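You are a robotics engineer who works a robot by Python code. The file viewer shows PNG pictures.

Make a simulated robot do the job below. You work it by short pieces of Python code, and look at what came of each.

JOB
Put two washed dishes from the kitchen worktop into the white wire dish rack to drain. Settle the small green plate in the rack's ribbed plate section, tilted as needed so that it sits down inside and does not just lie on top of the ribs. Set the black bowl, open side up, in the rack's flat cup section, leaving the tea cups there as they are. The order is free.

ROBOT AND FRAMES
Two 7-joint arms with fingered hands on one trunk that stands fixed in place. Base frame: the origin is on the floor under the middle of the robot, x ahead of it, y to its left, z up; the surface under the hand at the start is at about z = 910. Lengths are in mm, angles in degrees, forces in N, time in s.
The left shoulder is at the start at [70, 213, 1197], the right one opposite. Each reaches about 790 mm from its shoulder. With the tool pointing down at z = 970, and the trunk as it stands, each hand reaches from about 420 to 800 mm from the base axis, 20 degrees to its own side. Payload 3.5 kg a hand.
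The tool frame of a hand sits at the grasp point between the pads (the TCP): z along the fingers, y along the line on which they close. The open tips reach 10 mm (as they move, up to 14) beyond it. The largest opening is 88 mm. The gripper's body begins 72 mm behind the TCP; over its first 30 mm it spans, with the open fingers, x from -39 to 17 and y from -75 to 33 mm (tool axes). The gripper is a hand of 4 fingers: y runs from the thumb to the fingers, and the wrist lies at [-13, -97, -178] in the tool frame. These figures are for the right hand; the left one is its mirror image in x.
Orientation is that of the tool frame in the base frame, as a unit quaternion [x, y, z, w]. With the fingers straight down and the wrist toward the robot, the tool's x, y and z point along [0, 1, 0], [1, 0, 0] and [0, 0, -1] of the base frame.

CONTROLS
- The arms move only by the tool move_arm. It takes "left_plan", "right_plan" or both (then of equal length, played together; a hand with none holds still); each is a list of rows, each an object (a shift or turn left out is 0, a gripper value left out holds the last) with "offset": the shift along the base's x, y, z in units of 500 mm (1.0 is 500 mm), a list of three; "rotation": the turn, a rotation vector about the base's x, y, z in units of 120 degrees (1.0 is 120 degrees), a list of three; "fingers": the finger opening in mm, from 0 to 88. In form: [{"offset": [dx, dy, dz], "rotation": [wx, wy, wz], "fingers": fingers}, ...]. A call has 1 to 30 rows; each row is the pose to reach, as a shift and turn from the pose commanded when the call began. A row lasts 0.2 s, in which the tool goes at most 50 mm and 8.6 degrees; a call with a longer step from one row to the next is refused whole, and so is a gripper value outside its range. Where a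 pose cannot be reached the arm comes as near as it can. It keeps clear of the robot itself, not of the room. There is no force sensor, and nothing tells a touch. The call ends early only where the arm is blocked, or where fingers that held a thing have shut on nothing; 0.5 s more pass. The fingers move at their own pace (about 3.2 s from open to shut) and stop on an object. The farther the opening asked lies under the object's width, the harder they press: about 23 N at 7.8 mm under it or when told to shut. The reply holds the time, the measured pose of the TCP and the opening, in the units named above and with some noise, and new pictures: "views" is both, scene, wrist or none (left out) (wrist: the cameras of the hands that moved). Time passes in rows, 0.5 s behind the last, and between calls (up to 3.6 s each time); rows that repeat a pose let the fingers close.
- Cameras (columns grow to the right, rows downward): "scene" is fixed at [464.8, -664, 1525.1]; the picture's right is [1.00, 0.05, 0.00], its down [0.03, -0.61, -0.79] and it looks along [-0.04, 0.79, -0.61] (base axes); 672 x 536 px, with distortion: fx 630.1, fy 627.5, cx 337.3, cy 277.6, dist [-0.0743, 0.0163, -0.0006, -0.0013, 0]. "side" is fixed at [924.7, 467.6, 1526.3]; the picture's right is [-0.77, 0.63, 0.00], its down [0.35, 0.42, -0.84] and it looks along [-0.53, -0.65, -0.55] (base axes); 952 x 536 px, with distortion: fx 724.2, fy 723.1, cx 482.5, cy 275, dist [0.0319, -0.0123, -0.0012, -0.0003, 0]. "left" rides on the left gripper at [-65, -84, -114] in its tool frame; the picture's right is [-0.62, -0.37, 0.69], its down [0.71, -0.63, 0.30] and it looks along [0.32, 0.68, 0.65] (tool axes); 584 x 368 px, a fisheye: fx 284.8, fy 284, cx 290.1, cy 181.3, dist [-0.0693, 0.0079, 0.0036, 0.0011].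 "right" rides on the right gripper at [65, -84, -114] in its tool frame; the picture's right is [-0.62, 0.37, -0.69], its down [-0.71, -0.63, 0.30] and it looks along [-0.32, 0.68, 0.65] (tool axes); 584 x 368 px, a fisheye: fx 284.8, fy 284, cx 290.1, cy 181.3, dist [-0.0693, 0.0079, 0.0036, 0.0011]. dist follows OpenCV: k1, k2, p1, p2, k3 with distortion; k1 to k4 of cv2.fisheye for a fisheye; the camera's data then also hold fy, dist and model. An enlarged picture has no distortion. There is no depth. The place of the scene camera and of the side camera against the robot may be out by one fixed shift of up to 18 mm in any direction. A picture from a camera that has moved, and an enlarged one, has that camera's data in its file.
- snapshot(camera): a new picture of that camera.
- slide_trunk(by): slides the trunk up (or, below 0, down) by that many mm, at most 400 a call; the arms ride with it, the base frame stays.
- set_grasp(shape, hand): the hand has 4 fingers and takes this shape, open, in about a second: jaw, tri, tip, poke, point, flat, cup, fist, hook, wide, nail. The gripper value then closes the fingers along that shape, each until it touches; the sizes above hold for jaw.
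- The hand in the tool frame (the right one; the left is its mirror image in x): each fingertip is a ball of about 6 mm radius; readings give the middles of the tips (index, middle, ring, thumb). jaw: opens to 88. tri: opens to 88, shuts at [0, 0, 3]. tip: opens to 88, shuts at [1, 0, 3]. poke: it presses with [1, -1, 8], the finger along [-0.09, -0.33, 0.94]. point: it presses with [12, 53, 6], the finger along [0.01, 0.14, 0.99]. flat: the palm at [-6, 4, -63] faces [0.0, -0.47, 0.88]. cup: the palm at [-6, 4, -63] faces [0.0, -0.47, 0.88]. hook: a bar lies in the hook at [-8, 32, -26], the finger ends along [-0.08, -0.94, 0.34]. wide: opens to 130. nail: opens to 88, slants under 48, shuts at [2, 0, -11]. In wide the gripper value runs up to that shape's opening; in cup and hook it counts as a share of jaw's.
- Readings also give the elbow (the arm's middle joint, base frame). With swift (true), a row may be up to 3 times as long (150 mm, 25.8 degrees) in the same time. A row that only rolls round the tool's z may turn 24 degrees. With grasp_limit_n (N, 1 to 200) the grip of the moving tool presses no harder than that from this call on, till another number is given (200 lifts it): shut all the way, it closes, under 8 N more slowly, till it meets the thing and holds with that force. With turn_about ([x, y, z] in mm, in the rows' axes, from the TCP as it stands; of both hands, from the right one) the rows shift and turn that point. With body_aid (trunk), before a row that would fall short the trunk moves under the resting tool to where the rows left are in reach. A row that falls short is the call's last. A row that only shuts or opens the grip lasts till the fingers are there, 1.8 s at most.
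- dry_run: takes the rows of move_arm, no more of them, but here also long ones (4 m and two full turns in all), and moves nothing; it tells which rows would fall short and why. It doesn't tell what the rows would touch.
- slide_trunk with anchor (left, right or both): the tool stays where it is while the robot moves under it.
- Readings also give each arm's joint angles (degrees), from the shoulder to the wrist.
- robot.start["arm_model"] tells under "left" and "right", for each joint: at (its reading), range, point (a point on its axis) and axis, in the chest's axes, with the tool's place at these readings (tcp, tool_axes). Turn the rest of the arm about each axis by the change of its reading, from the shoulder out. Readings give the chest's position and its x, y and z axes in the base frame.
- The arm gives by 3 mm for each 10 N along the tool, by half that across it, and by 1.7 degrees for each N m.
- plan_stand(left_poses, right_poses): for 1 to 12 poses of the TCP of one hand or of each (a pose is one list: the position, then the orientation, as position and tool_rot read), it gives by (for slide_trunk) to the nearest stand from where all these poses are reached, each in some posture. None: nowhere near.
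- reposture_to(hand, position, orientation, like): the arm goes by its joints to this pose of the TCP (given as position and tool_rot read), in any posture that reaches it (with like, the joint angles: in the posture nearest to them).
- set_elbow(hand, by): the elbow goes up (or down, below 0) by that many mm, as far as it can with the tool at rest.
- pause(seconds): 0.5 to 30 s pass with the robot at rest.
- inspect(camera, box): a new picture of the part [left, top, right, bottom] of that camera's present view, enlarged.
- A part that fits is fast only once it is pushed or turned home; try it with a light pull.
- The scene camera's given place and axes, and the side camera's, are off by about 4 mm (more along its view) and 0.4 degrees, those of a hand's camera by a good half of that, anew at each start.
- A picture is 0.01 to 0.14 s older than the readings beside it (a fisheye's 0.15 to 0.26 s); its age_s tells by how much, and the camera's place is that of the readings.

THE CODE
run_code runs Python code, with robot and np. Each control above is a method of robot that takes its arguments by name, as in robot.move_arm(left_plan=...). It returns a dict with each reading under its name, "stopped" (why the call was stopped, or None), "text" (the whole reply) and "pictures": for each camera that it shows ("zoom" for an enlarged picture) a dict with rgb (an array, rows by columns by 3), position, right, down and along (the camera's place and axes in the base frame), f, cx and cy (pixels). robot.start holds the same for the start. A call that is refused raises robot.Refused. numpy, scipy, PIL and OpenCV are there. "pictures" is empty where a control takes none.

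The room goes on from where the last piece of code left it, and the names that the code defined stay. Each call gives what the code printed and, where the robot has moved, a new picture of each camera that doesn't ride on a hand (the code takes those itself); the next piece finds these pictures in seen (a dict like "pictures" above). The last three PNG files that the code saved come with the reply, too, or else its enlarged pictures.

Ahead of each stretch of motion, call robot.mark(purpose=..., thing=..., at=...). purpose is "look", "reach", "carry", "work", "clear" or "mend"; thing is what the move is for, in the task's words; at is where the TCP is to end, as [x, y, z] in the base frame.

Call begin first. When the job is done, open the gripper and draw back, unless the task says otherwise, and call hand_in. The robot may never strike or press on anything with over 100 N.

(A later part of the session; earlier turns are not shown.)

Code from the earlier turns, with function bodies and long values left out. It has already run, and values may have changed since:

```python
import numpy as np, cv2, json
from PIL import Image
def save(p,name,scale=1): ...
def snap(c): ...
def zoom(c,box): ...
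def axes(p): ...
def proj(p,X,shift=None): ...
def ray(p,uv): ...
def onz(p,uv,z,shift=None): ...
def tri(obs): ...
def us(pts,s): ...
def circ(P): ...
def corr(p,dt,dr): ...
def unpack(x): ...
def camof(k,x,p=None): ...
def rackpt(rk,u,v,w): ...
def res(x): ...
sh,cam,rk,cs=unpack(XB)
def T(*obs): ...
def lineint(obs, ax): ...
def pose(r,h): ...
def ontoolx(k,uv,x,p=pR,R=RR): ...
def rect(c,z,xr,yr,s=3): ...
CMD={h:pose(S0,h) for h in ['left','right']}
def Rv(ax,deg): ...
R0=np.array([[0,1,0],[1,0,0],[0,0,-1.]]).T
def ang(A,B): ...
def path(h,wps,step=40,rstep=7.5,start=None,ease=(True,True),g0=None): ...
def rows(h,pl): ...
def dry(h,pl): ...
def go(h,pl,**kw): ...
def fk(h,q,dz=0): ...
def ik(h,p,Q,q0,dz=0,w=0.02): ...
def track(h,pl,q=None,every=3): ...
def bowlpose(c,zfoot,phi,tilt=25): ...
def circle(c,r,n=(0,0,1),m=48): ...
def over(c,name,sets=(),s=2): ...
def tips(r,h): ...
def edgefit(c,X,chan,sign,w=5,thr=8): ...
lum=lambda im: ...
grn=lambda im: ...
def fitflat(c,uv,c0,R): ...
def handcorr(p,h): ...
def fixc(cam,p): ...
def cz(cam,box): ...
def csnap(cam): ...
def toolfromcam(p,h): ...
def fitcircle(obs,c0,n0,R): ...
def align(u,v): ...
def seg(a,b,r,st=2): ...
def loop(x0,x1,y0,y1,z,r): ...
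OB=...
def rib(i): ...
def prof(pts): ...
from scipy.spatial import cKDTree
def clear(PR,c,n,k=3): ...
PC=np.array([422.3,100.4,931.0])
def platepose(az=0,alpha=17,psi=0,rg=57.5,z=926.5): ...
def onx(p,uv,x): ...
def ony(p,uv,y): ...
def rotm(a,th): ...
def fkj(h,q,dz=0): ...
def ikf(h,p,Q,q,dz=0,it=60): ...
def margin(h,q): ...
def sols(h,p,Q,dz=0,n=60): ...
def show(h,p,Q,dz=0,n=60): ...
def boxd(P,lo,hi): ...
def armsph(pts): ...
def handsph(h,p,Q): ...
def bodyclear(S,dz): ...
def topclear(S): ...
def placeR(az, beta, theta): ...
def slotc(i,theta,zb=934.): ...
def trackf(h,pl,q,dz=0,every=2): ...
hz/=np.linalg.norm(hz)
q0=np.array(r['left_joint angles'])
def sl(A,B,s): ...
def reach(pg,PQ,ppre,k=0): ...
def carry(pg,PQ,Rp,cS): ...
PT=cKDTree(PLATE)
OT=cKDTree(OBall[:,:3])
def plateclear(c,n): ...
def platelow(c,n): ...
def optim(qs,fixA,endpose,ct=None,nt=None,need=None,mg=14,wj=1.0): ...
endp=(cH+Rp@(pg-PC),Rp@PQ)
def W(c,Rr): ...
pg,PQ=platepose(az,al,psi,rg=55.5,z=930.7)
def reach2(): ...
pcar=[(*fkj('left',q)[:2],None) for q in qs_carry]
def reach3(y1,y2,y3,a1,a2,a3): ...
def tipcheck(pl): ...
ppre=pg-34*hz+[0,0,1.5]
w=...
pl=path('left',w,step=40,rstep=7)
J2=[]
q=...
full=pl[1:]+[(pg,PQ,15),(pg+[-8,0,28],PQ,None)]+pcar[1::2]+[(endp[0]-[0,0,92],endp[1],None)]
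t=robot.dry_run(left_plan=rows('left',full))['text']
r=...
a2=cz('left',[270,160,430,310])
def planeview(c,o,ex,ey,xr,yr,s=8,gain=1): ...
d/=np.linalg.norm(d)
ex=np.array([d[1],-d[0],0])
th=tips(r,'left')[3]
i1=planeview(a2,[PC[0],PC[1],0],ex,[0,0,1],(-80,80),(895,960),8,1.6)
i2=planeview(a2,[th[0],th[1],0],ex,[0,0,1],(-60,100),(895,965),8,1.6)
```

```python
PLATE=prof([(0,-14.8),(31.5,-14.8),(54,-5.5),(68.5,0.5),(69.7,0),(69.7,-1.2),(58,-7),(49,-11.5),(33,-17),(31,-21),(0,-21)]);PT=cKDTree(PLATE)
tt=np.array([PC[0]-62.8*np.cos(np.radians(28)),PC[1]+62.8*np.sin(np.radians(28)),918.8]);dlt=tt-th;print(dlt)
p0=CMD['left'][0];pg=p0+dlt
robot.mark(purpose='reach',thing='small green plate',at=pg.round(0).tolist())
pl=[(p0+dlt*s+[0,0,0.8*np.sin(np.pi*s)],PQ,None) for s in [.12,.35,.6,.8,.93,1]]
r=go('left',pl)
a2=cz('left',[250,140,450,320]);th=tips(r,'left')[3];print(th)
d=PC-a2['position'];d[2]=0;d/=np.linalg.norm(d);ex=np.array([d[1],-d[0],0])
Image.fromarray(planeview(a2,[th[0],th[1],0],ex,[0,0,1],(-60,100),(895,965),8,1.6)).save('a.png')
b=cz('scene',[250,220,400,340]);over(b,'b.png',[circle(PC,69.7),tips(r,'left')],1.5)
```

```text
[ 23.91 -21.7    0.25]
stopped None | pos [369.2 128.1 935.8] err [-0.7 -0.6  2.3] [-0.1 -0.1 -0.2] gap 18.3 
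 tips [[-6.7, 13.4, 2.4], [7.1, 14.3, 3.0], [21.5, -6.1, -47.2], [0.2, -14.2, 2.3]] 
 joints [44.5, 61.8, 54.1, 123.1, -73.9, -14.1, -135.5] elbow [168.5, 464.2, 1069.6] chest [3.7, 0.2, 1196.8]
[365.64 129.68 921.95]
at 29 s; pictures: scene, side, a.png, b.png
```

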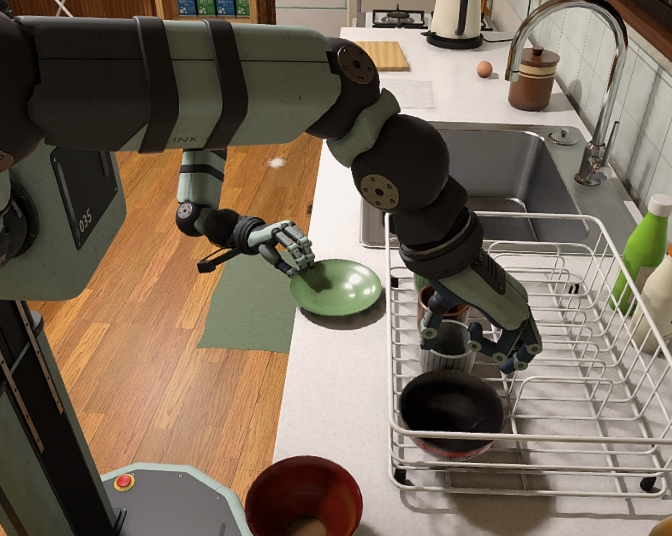

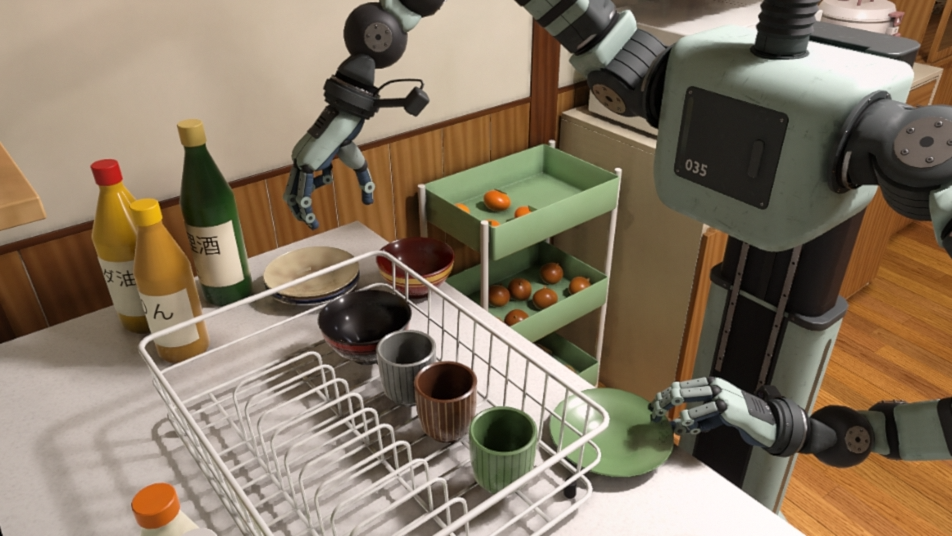

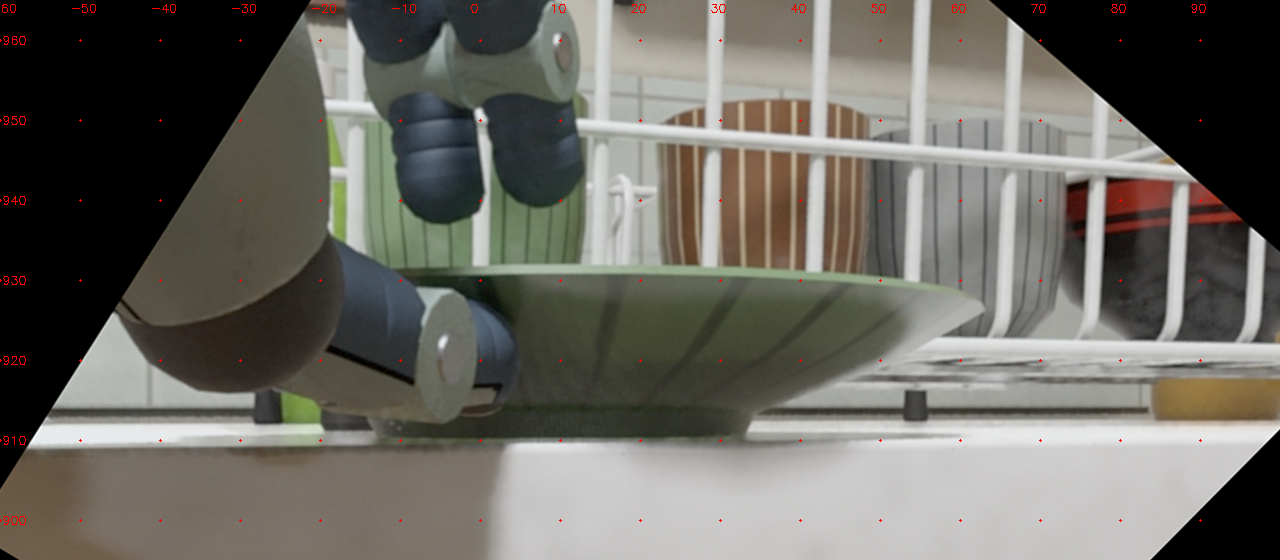

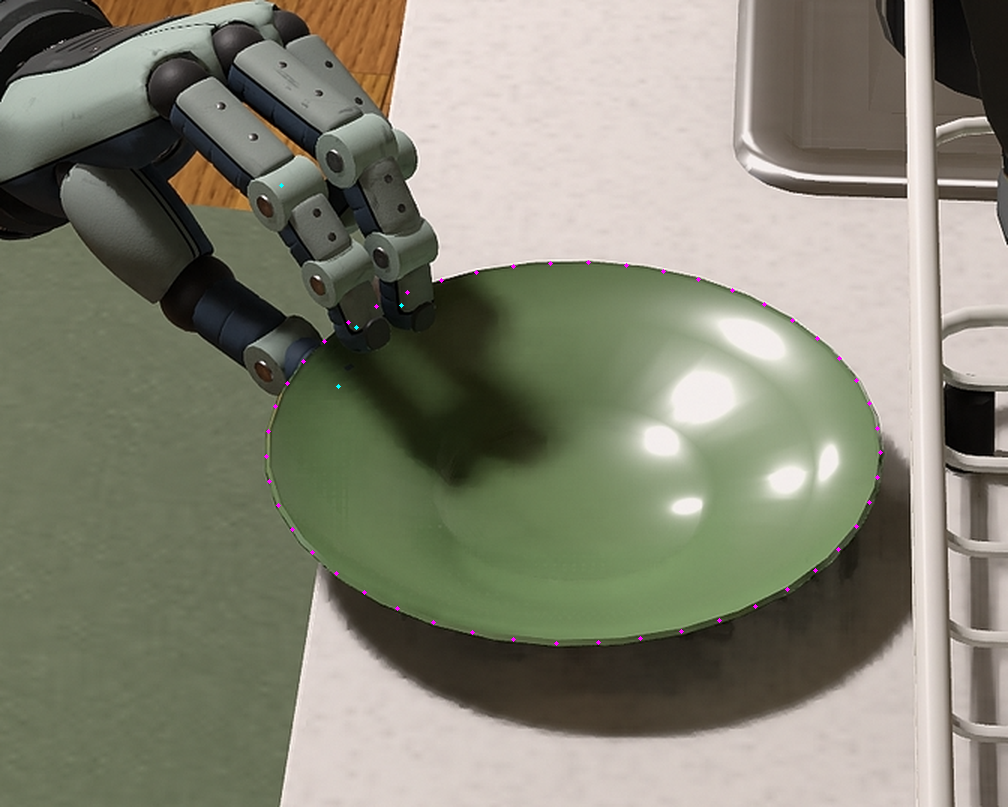

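```python
p0=CMD['left'][0];rad=np.array([np.cos(np.radians(28)),-np.sin(np.radians(28)),0]);dlt=3.2*rad+[0,0,-1.6];pg=p0+dlt
pl=[(p0+dlt*.6,PQ,None),(pg,PQ,None),(pg,PQ,0),(pg,PQ,0),(pg,PQ,0),(pg,PQ,0)]
r=go('left',pl)
a2=cz('left',[250,140,450,320]);th=tips(r,'left')[3];print(tips(r,'left'))
Image.fromarray(planeview(a2,[th[0],th[1],0],ex,[0,0,1],(-60,100),(895,965),8,1.6)).save('a.png')
b=cz('scene',[250,220,400,340]);over(b,'b.png',[circle(PC,69.7),tips(r,'left')],1.5)
c=cz('side',[530,350,780,500]);over(c,'c.png',[circle(PC,69.7),tips(r,'left')],1.3)
```

```text
stopped None | pos [370.6 127.4 933.4] err [-2.1  0.2  1.5] [-0.1 -0.1 -0.4] gap 0.0 
 tips [[-7.4, -1.1, 2.9], [8.5, -0.8, 3.3], [20.8, -5.9, -51.5], [0.7, -9.5, 1.3]] 
 joints [41.9, 62.0, 58.0, 122.4, -72.0, -14.2, -135.4] elbow [166.1, 461.1, 1067.1] chest [3.6, 0.2, 1197.3]
[[367.5  120.16 931.87]
 [377.92 132.11 930.56]
 [346.43 175.78 947.36]
 [368.41 129.04 924.18]]
at 32 s; pictures: scene, side, a.png, b.png, c.png
```

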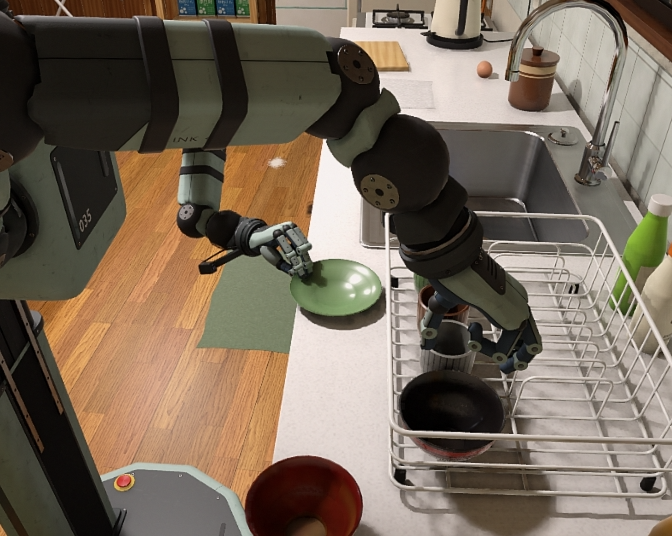

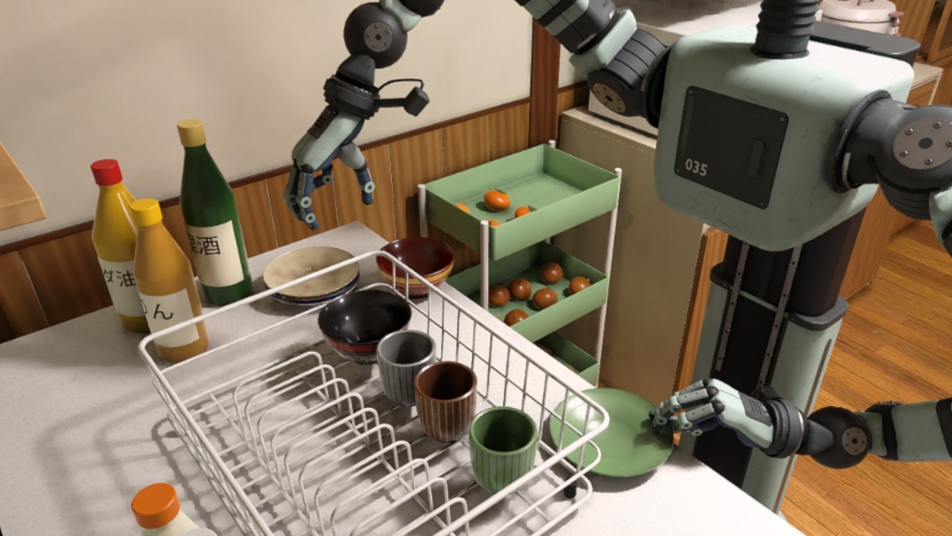

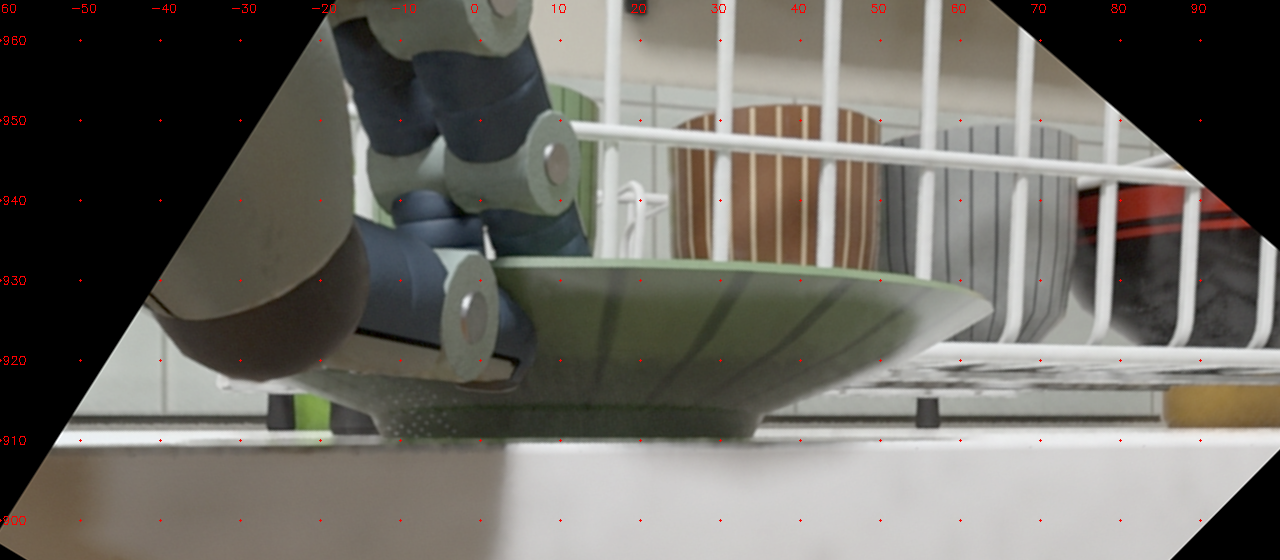

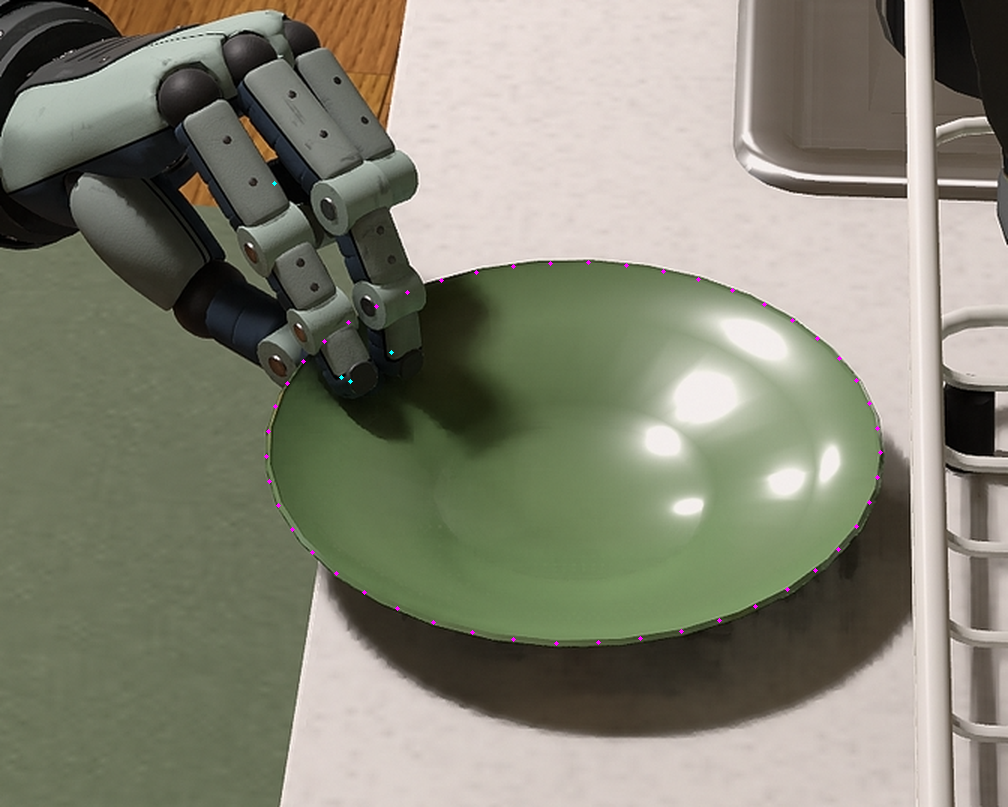

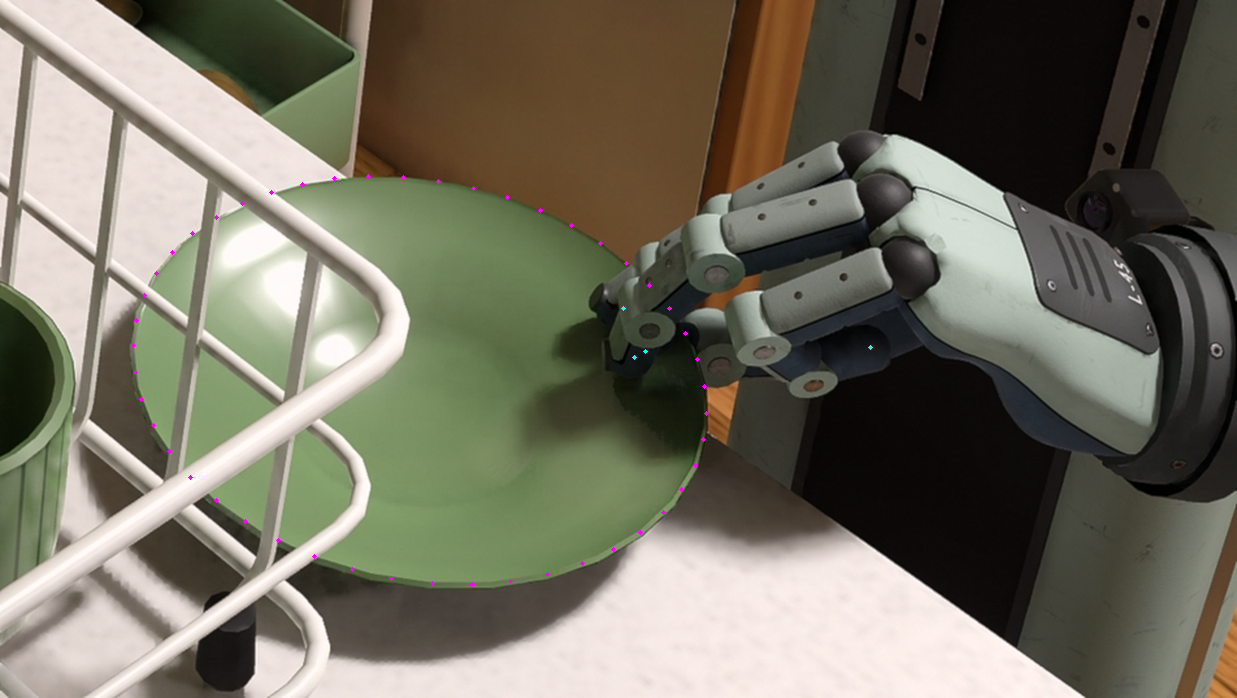

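```python
robot.mark(purpose='carry',thing='small green plate',at=[660,38,1042])
rg=r;pm,Qm=pose(r,'left');ct=Qm.T@(PC-pm);nt=Qm.T@np.array([0,0,1.])
p0=CMD['left'][0];dlt=np.array([-8,-6,26.])
pl=[(p0+dlt*s,PQ,None) for s in [.06,.18,.38,.6,.8,.94,1]]
r=go('left',pl)
p,Q=pose(r,'left');cb=p+Q@ct;nb=Q@nt;sets=[circle(cb,69.7,nb),tips(r,'left')]
a=csnap('left');over(a,'a.png',sets)
b=cz('scene',[240,210,400,340]);over(b,'b.png',sets,1.5)
c=cz('side',[530,340,780,490]);over(c,'c.png',sets,1.3)
```

```text
stopped None | pos [364.3 121.2 960.1] err [-0.4  0.   2.2] [-0.1 -0.1 -0.4] gap 0.0 
 tips [[-6.4, -0.8, 2.1], [8.0, -2.4, 2.0], [21.1, -3.3, -54.9], [0.2, -3.0, 0.2]] 
 joints [44.0, 64.7, 56.6, 130.0, -70.1, -12.9, -140.1] elbow [161.4, 467.3, 1082.3] chest [3.6, 0.1, 1197.3]
at 34 s; pictures: scene, side, a.png, b.png, c.png
```

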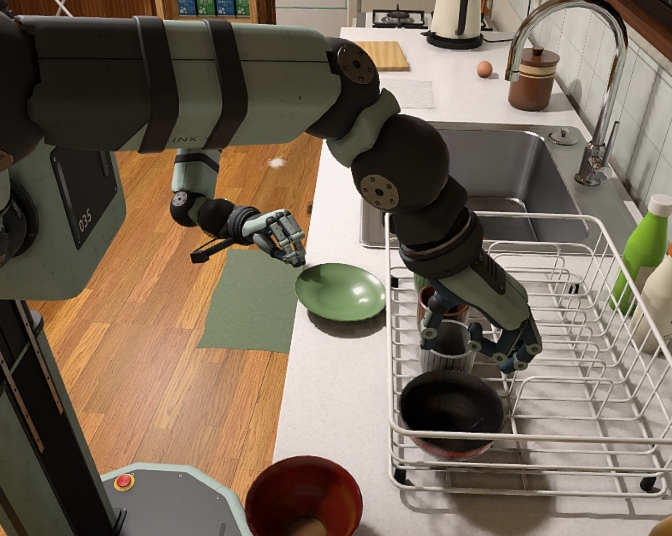

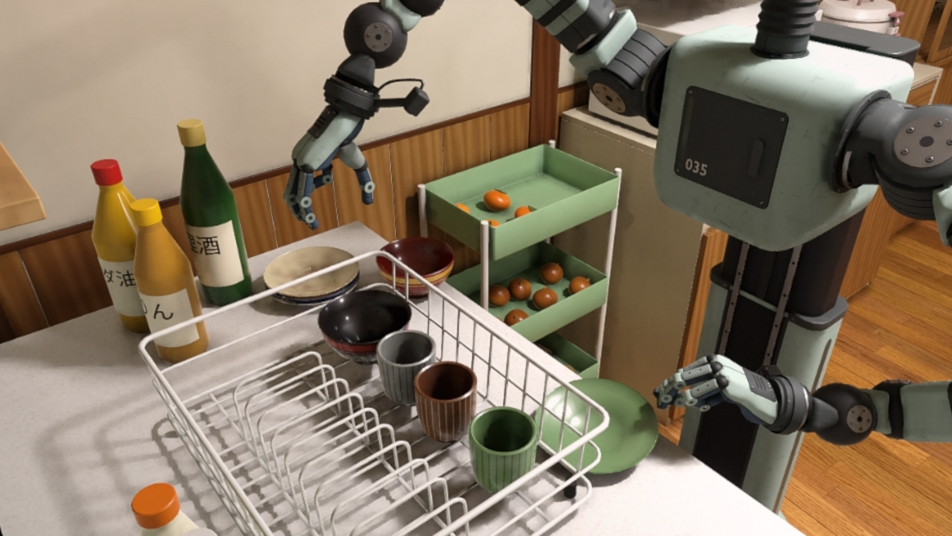

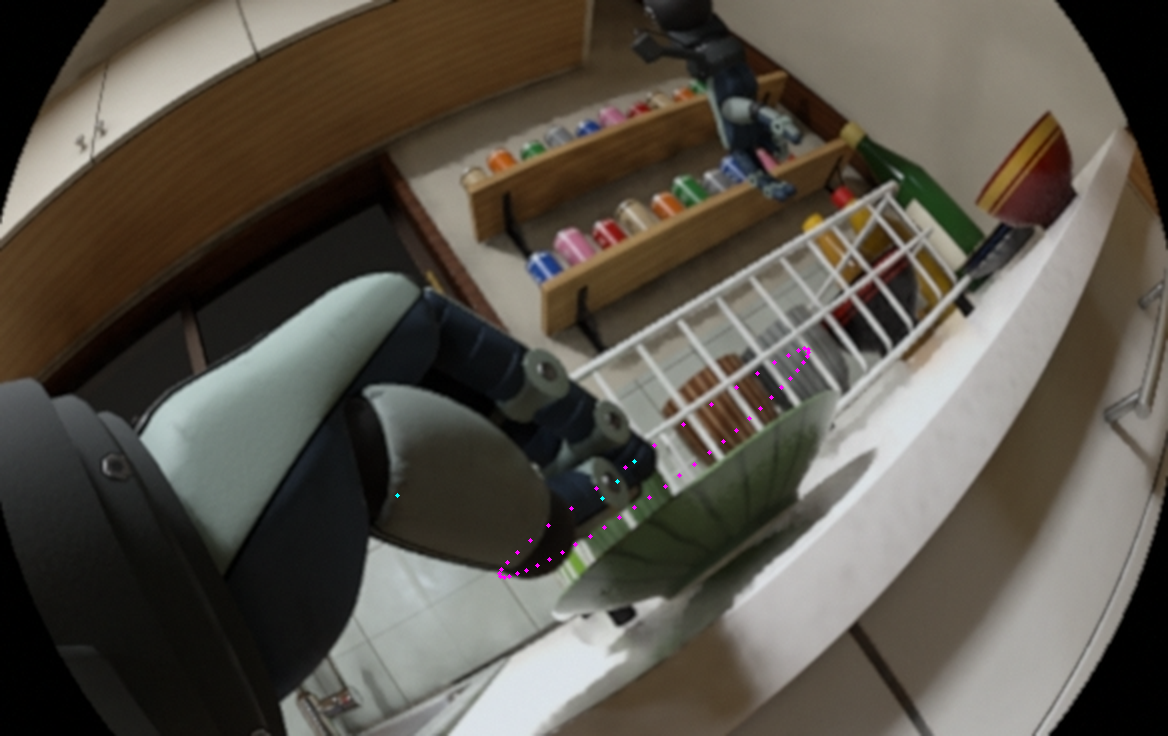

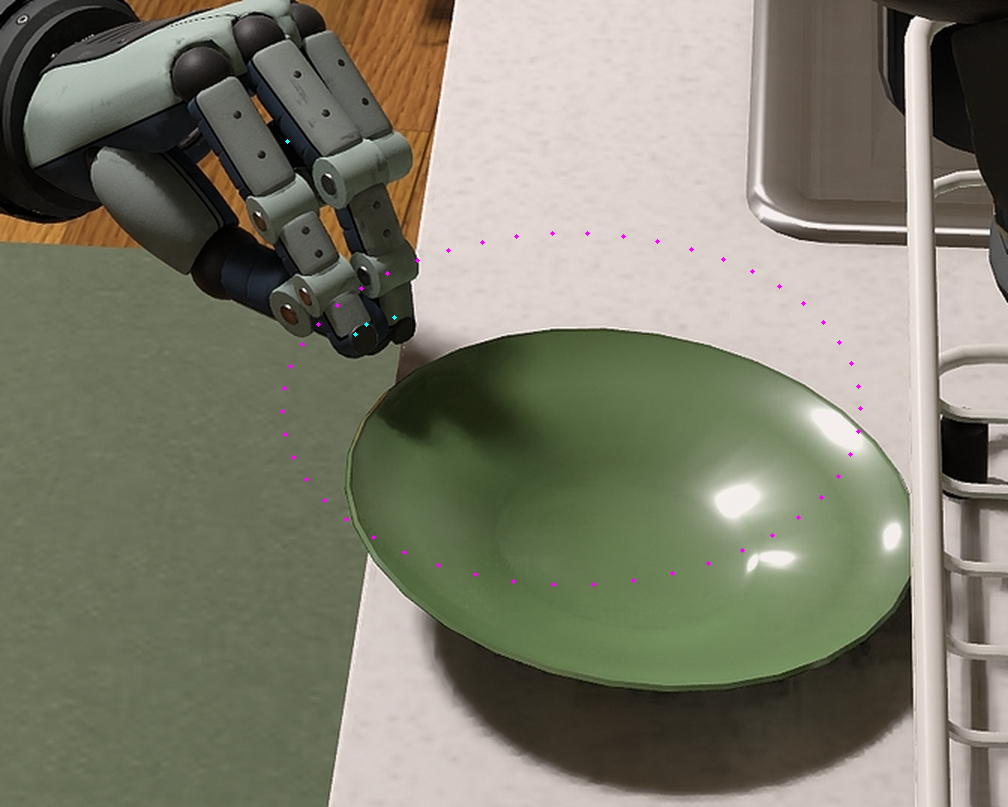

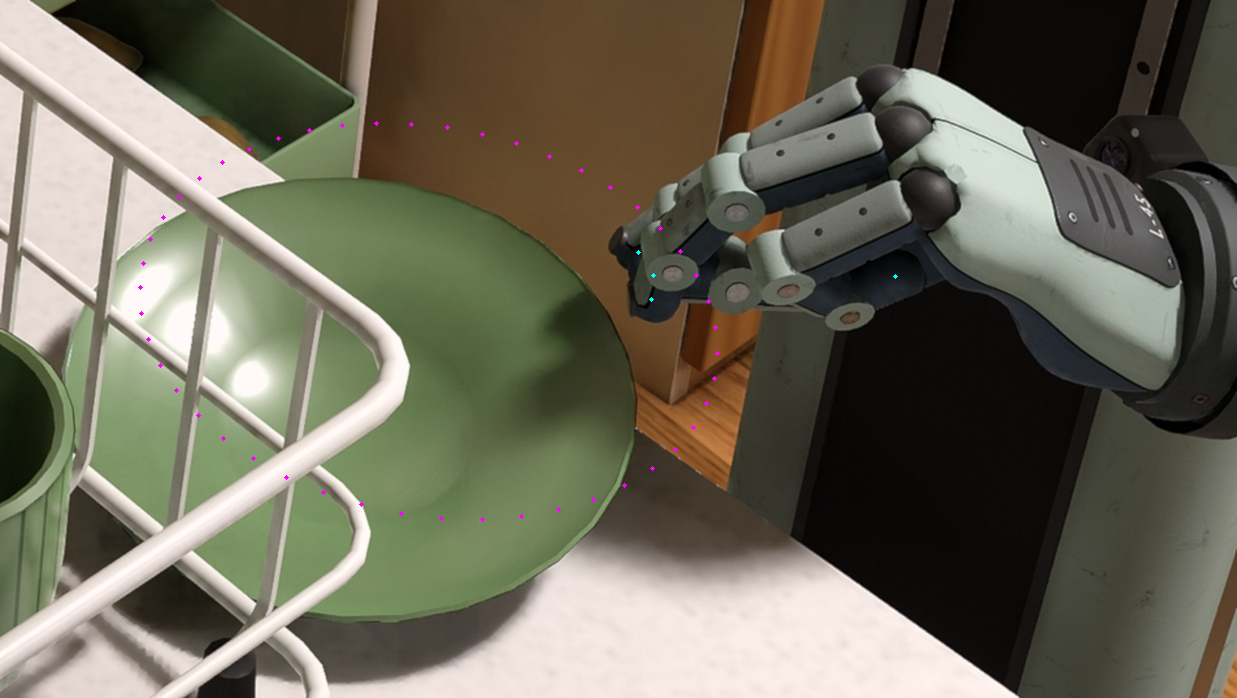

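```python
ob=us([(347,480),(360,428),(400,382),(470,346),(540,330),(600,328),(680,339),(760,368),(840,415),(890,465),(890,615),(840,654),(770,679),(700,686),(620,679),(540,655),(460,615),(400,568),(365,525)],1.5)
oc=us([(65,365),(80,315),(130,250),(230,195),(290,181),(350,178),(420,187),(490,213),(560,258),(605,310),(630,365),(636,420),(622,485),(580,543),(520,586),(440,612),(360,619),(300,615)],1.3)
print(fitcircle([(b,ob),(c,oc)],PC+[10,-10,0],(0,0,1),69.7))
pc1,pn1,_=fitcircle([(b,ob),(c,oc)],PC+[10,-10,0],(0,0,1),69.7)
sets=[circle(pc1,69.7,pn1)]
a2=cz('left',[265,160,445,330]);over(a2,'a.png',sets)
b=cz('scene',[240,210,400,340]);over(b,'b.png',sets,1.5)
c=cz('side',[500,350,700,490]);over(c,'c.png',sets,1.3)
```

```text
(array([432.31,  85.77, 934.66]), array([0.14, 0.03, 0.99]), 0.6160704740650869)
at 34 s; pictures: a.png, b.png, c.png
```

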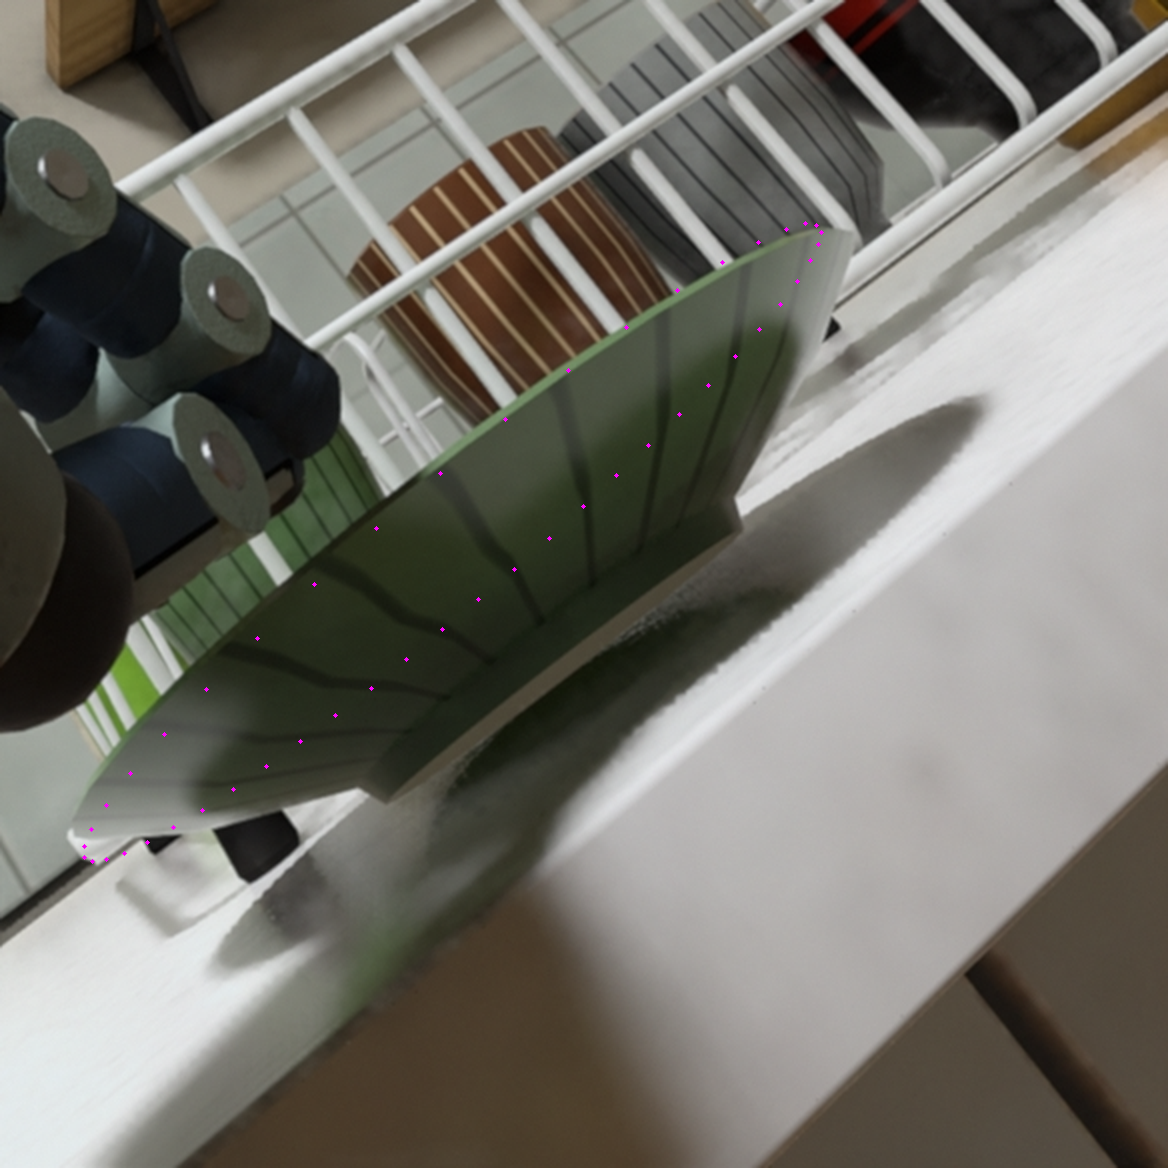

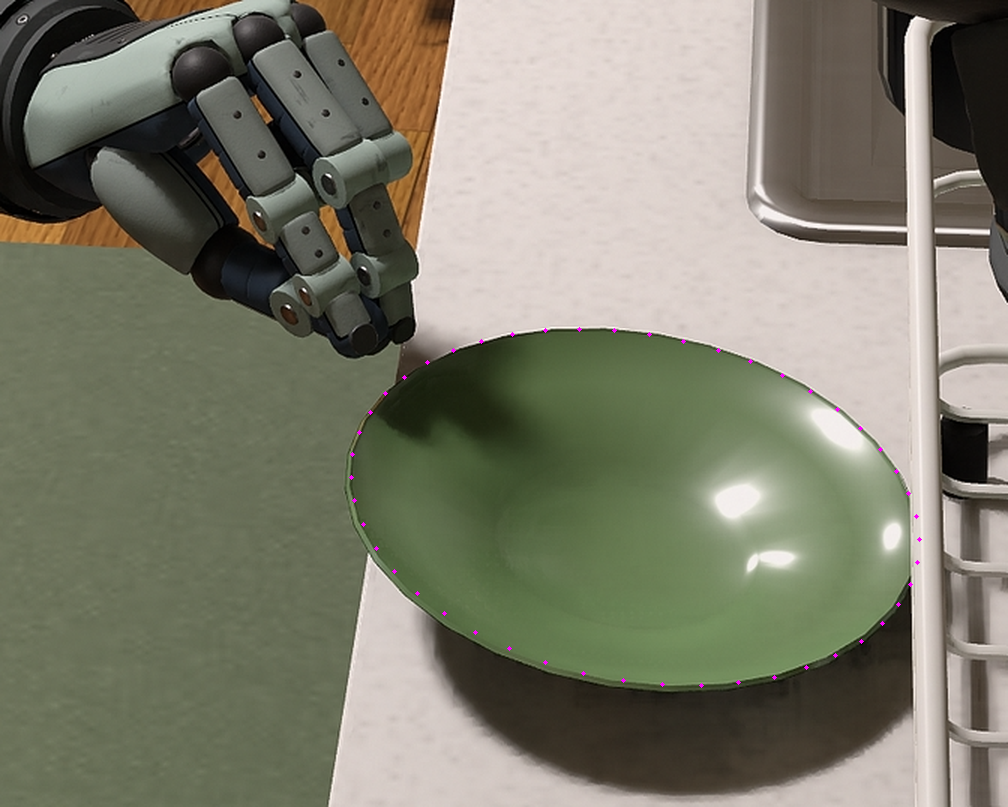

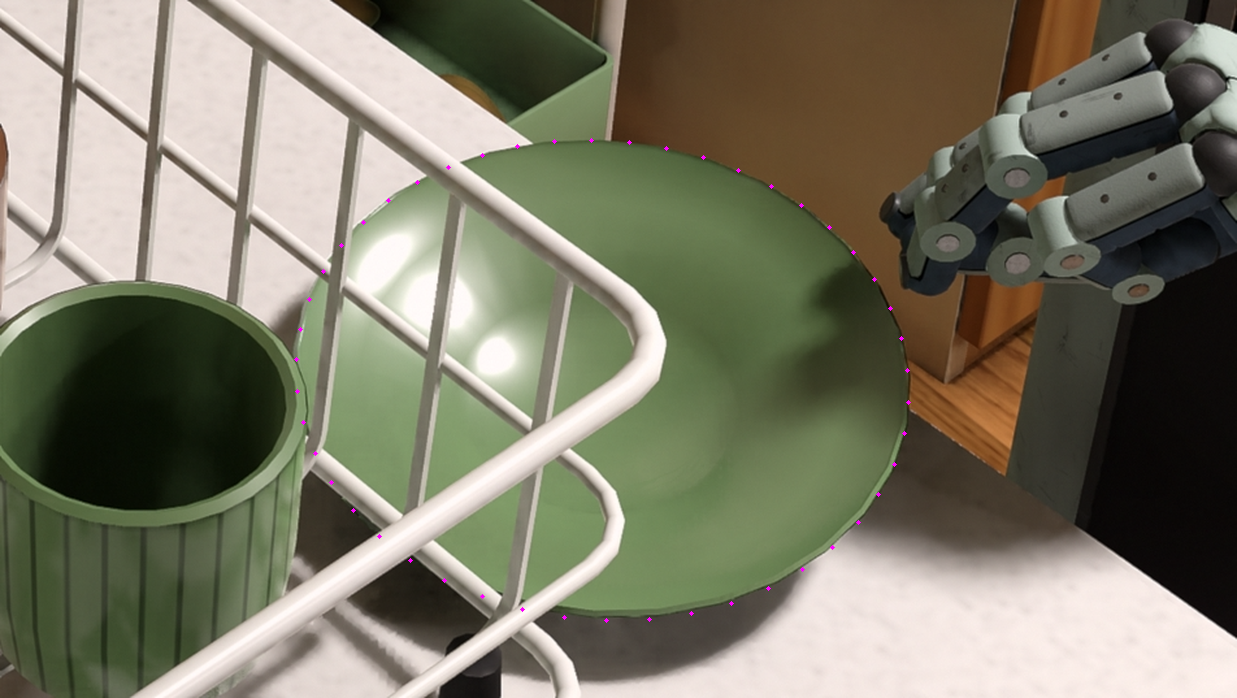

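```python
oa=us([(70,830),(100,765),(160,700),(230,635),(310,565),(420,476),(480,425),(560,370),(650,312),(740,258),(810,229),(845,228)],2)
ob2=ob;oc2=us([(298,350),(320,272),(380,205),(480,155),(580,141),(680,153),(770,190),(840,243),(890,315),(910,390),(895,460),(850,530),(780,576),(700,604),(620,611),(560,606)],1.3)
pc1,pn1,e=fitcircle([(a2,oa),(b,ob2),(c,oc2)],pc1,pn1,69.7);print(pc1,pn1.round(3).tolist(),e,'low',platelow(pc1,pn1))
# has the rack moved?
b2=cz('scene',[370,195,672,440]);c2=cz('side',[330,300,640,520])
sets=[OB['top'][::6,:3],np.vstack([OB['rib%d'%i][::5,:3] for i in range(10)]),np.vstack([circle(cs[j,:3],33.9,m=24) for j in range(3)])]
over(c2,'c.png',sets,1.3);over(a2,'a.png',[circle(pc1,69.7,pn1),circle(pc1-21*pn1,31,pn1),tips(r,'left')],1.5)
Rt=align(np.array([0,0,1.]),pn1)
def grasp2(az,psi,al,rg,off=3.5):
    Q=Rt@Rv('z',-az)@Rv('y',-(90-al))@R0@Rv('y',-psi)
    h=np.interp(rg,[33,45,54,69],[-15.6,-11.2,-7.2,-0.4])
    return pc1+Rt@Rv('z',-az)@[-rg,0,h]-2.5*Q[:,2]+off*Q[:,1],Q
pg2,PQ2=grasp2(28,6,25,45)
print(pg2,PQ2[:,2],ang(PQ2,PQ));pm,Qm=pose(r,'left');print('now in grasp frame',PQ2.T@(pm-pg2))
TL=np.array([[-6.7,13.4,2.4],[7.1,14.3,3.0],[0.2,-14.2,2.3],[0,-22.5,-16],[22,0,-33],[23,20,-36]]);TR=np.array([6,6,6.7,8,7,8])
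for d in [45,38,30,22,15,8,0]:
    X=pg2-d*PQ2[:,2]+TL@PQ2.T;V=X-pc1;h=V@pn1
    print(d,(PT.query(np.c_[np.sqrt((V**2).sum(1)-h*h),h])[0]-TR).round(1),'z',X[2:4,2]-TR[2:4])
trackf('left',[(pg2,PQ2,0)],np.array(r['left_joint angles']));
```

```text
[432.52  85.51 935.19] [0.142, 0.018, 0.99] 1.0289999958612326 low 909.9692436381762
[391.62 107.15 933.61] [ 0.68 -0.52 -0.51] 8.918510413776215
now in grasp frame [ -6.62   6.27 -39.52]
45 [19.2 18.6 14.  32.8 47.3 53.6] z [936.74 937.82]
38 [14.4 14.1  8.1 26.6 40.3 47.2] z [933.15 934.23]
30 [10.8 11.1  3.3 20.  32.4 40.1] z [929.05 930.13]
22 [10.  10.6  2.5 14.4 24.5 33.2] z [924.95 926.02]
15 [ 9.7 10.3  2.4 10.9 17.6 27.5] z [921.36 922.44]
8 [ 9.3 10.   2.2  9.6 10.8 22.3] z [917.77 918.85]
0 [ 8.9  9.6  2.3  9.4  3.  17.1] z [913.67 914.74]
0 [392. 107. 934.] [  44.   58.   60.  127.  -71.    1. -139.] m 13 e 0.0 elb [ 182.  450. 1060.] wr [229. 228. 941.] body 156 top 19 rack 91
at 34 s; pictures: c.png, a.png
```

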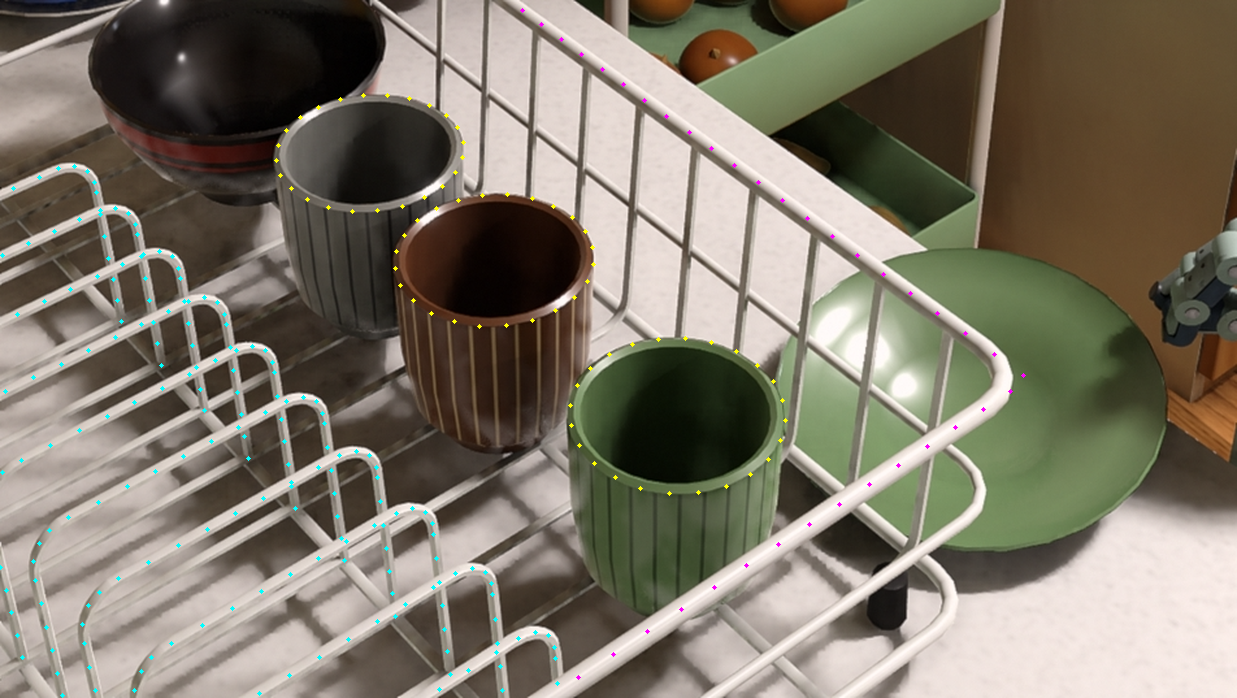

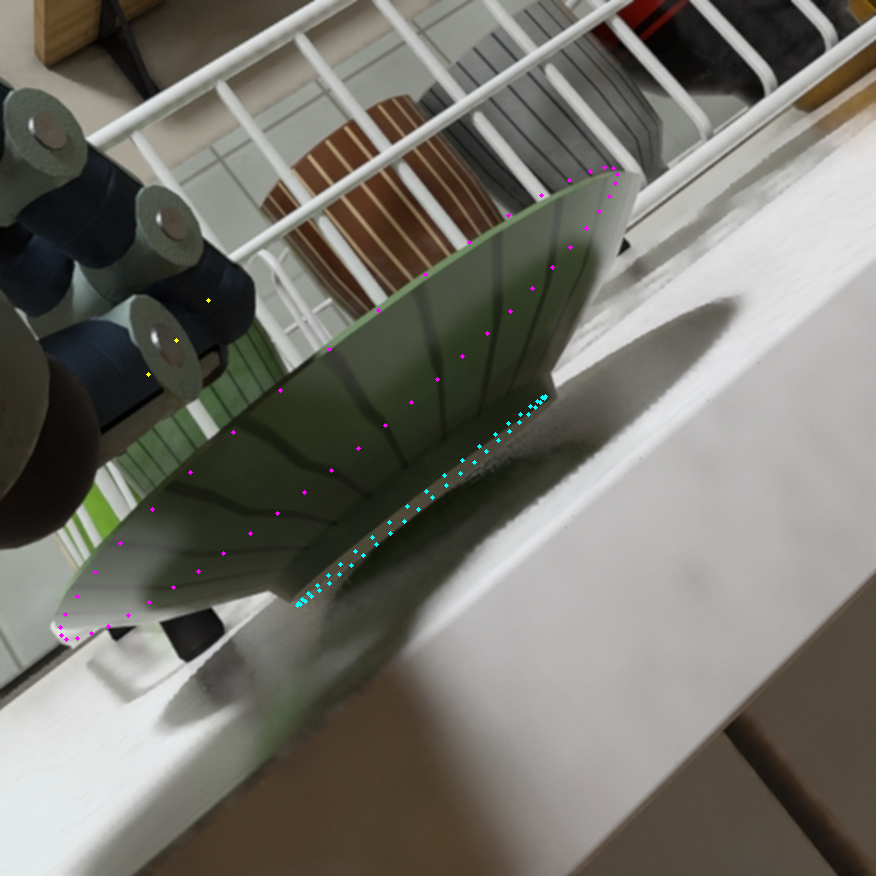

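```python
pc1=np.array([432.3,85.3,935.2]);pn1=np.array([0.142,0.003,0.99]);pn1/=np.linalg.norm(pn1);Rt=align(np.array([0,0,1.]),pn1)
pg2,PQ2=grasp2(28,6,25,46)
robot.mark(purpose='mend',thing='small green plate',at=pg2.round(0).tolist())
CMD['left']=(CMD['left'][0]+[-0.6,0,1.3],CMD['left'][1])
p0=CMD['left'][0];ent=pg2-38*PQ2[:,2]
pl=[(p0,PQ,17)]+[(p0+(ent-p0)*s,sl(PQ,PQ2,s),17) for s in [.25,.65,.9,1]]
r=go('left',pl)
sets=[circle(pc1,69.7,pn1),tips(r,'left')]
a2=cz('left',[255,150,445,330]);over(a2,'a.png',sets,1.5)
b=cz('scene',[240,210,400,340]);over(b,'b.png',sets,1.5)
```

```text
stopped None | pos [363.8 125.8 954.8] err [-1.  -1.3  0.5] [-0.3 -0.1 -0.2] gap 18.3 
 tips [[-7.4, 15.4, 2.9], [7.7, 14.6, 3.1], [20.8, -6.4, -45.8], [0.2, -14.7, 1.8]] 
 joints [43.4, 65.4, 56.1, 135.8, -70.8, -3.3, -144.2] elbow [159.4, 469.8, 1079.4] chest [3.6, 0.1, 1197.3]
at 36 s; pictures: scene, side, a.png, b.png
```

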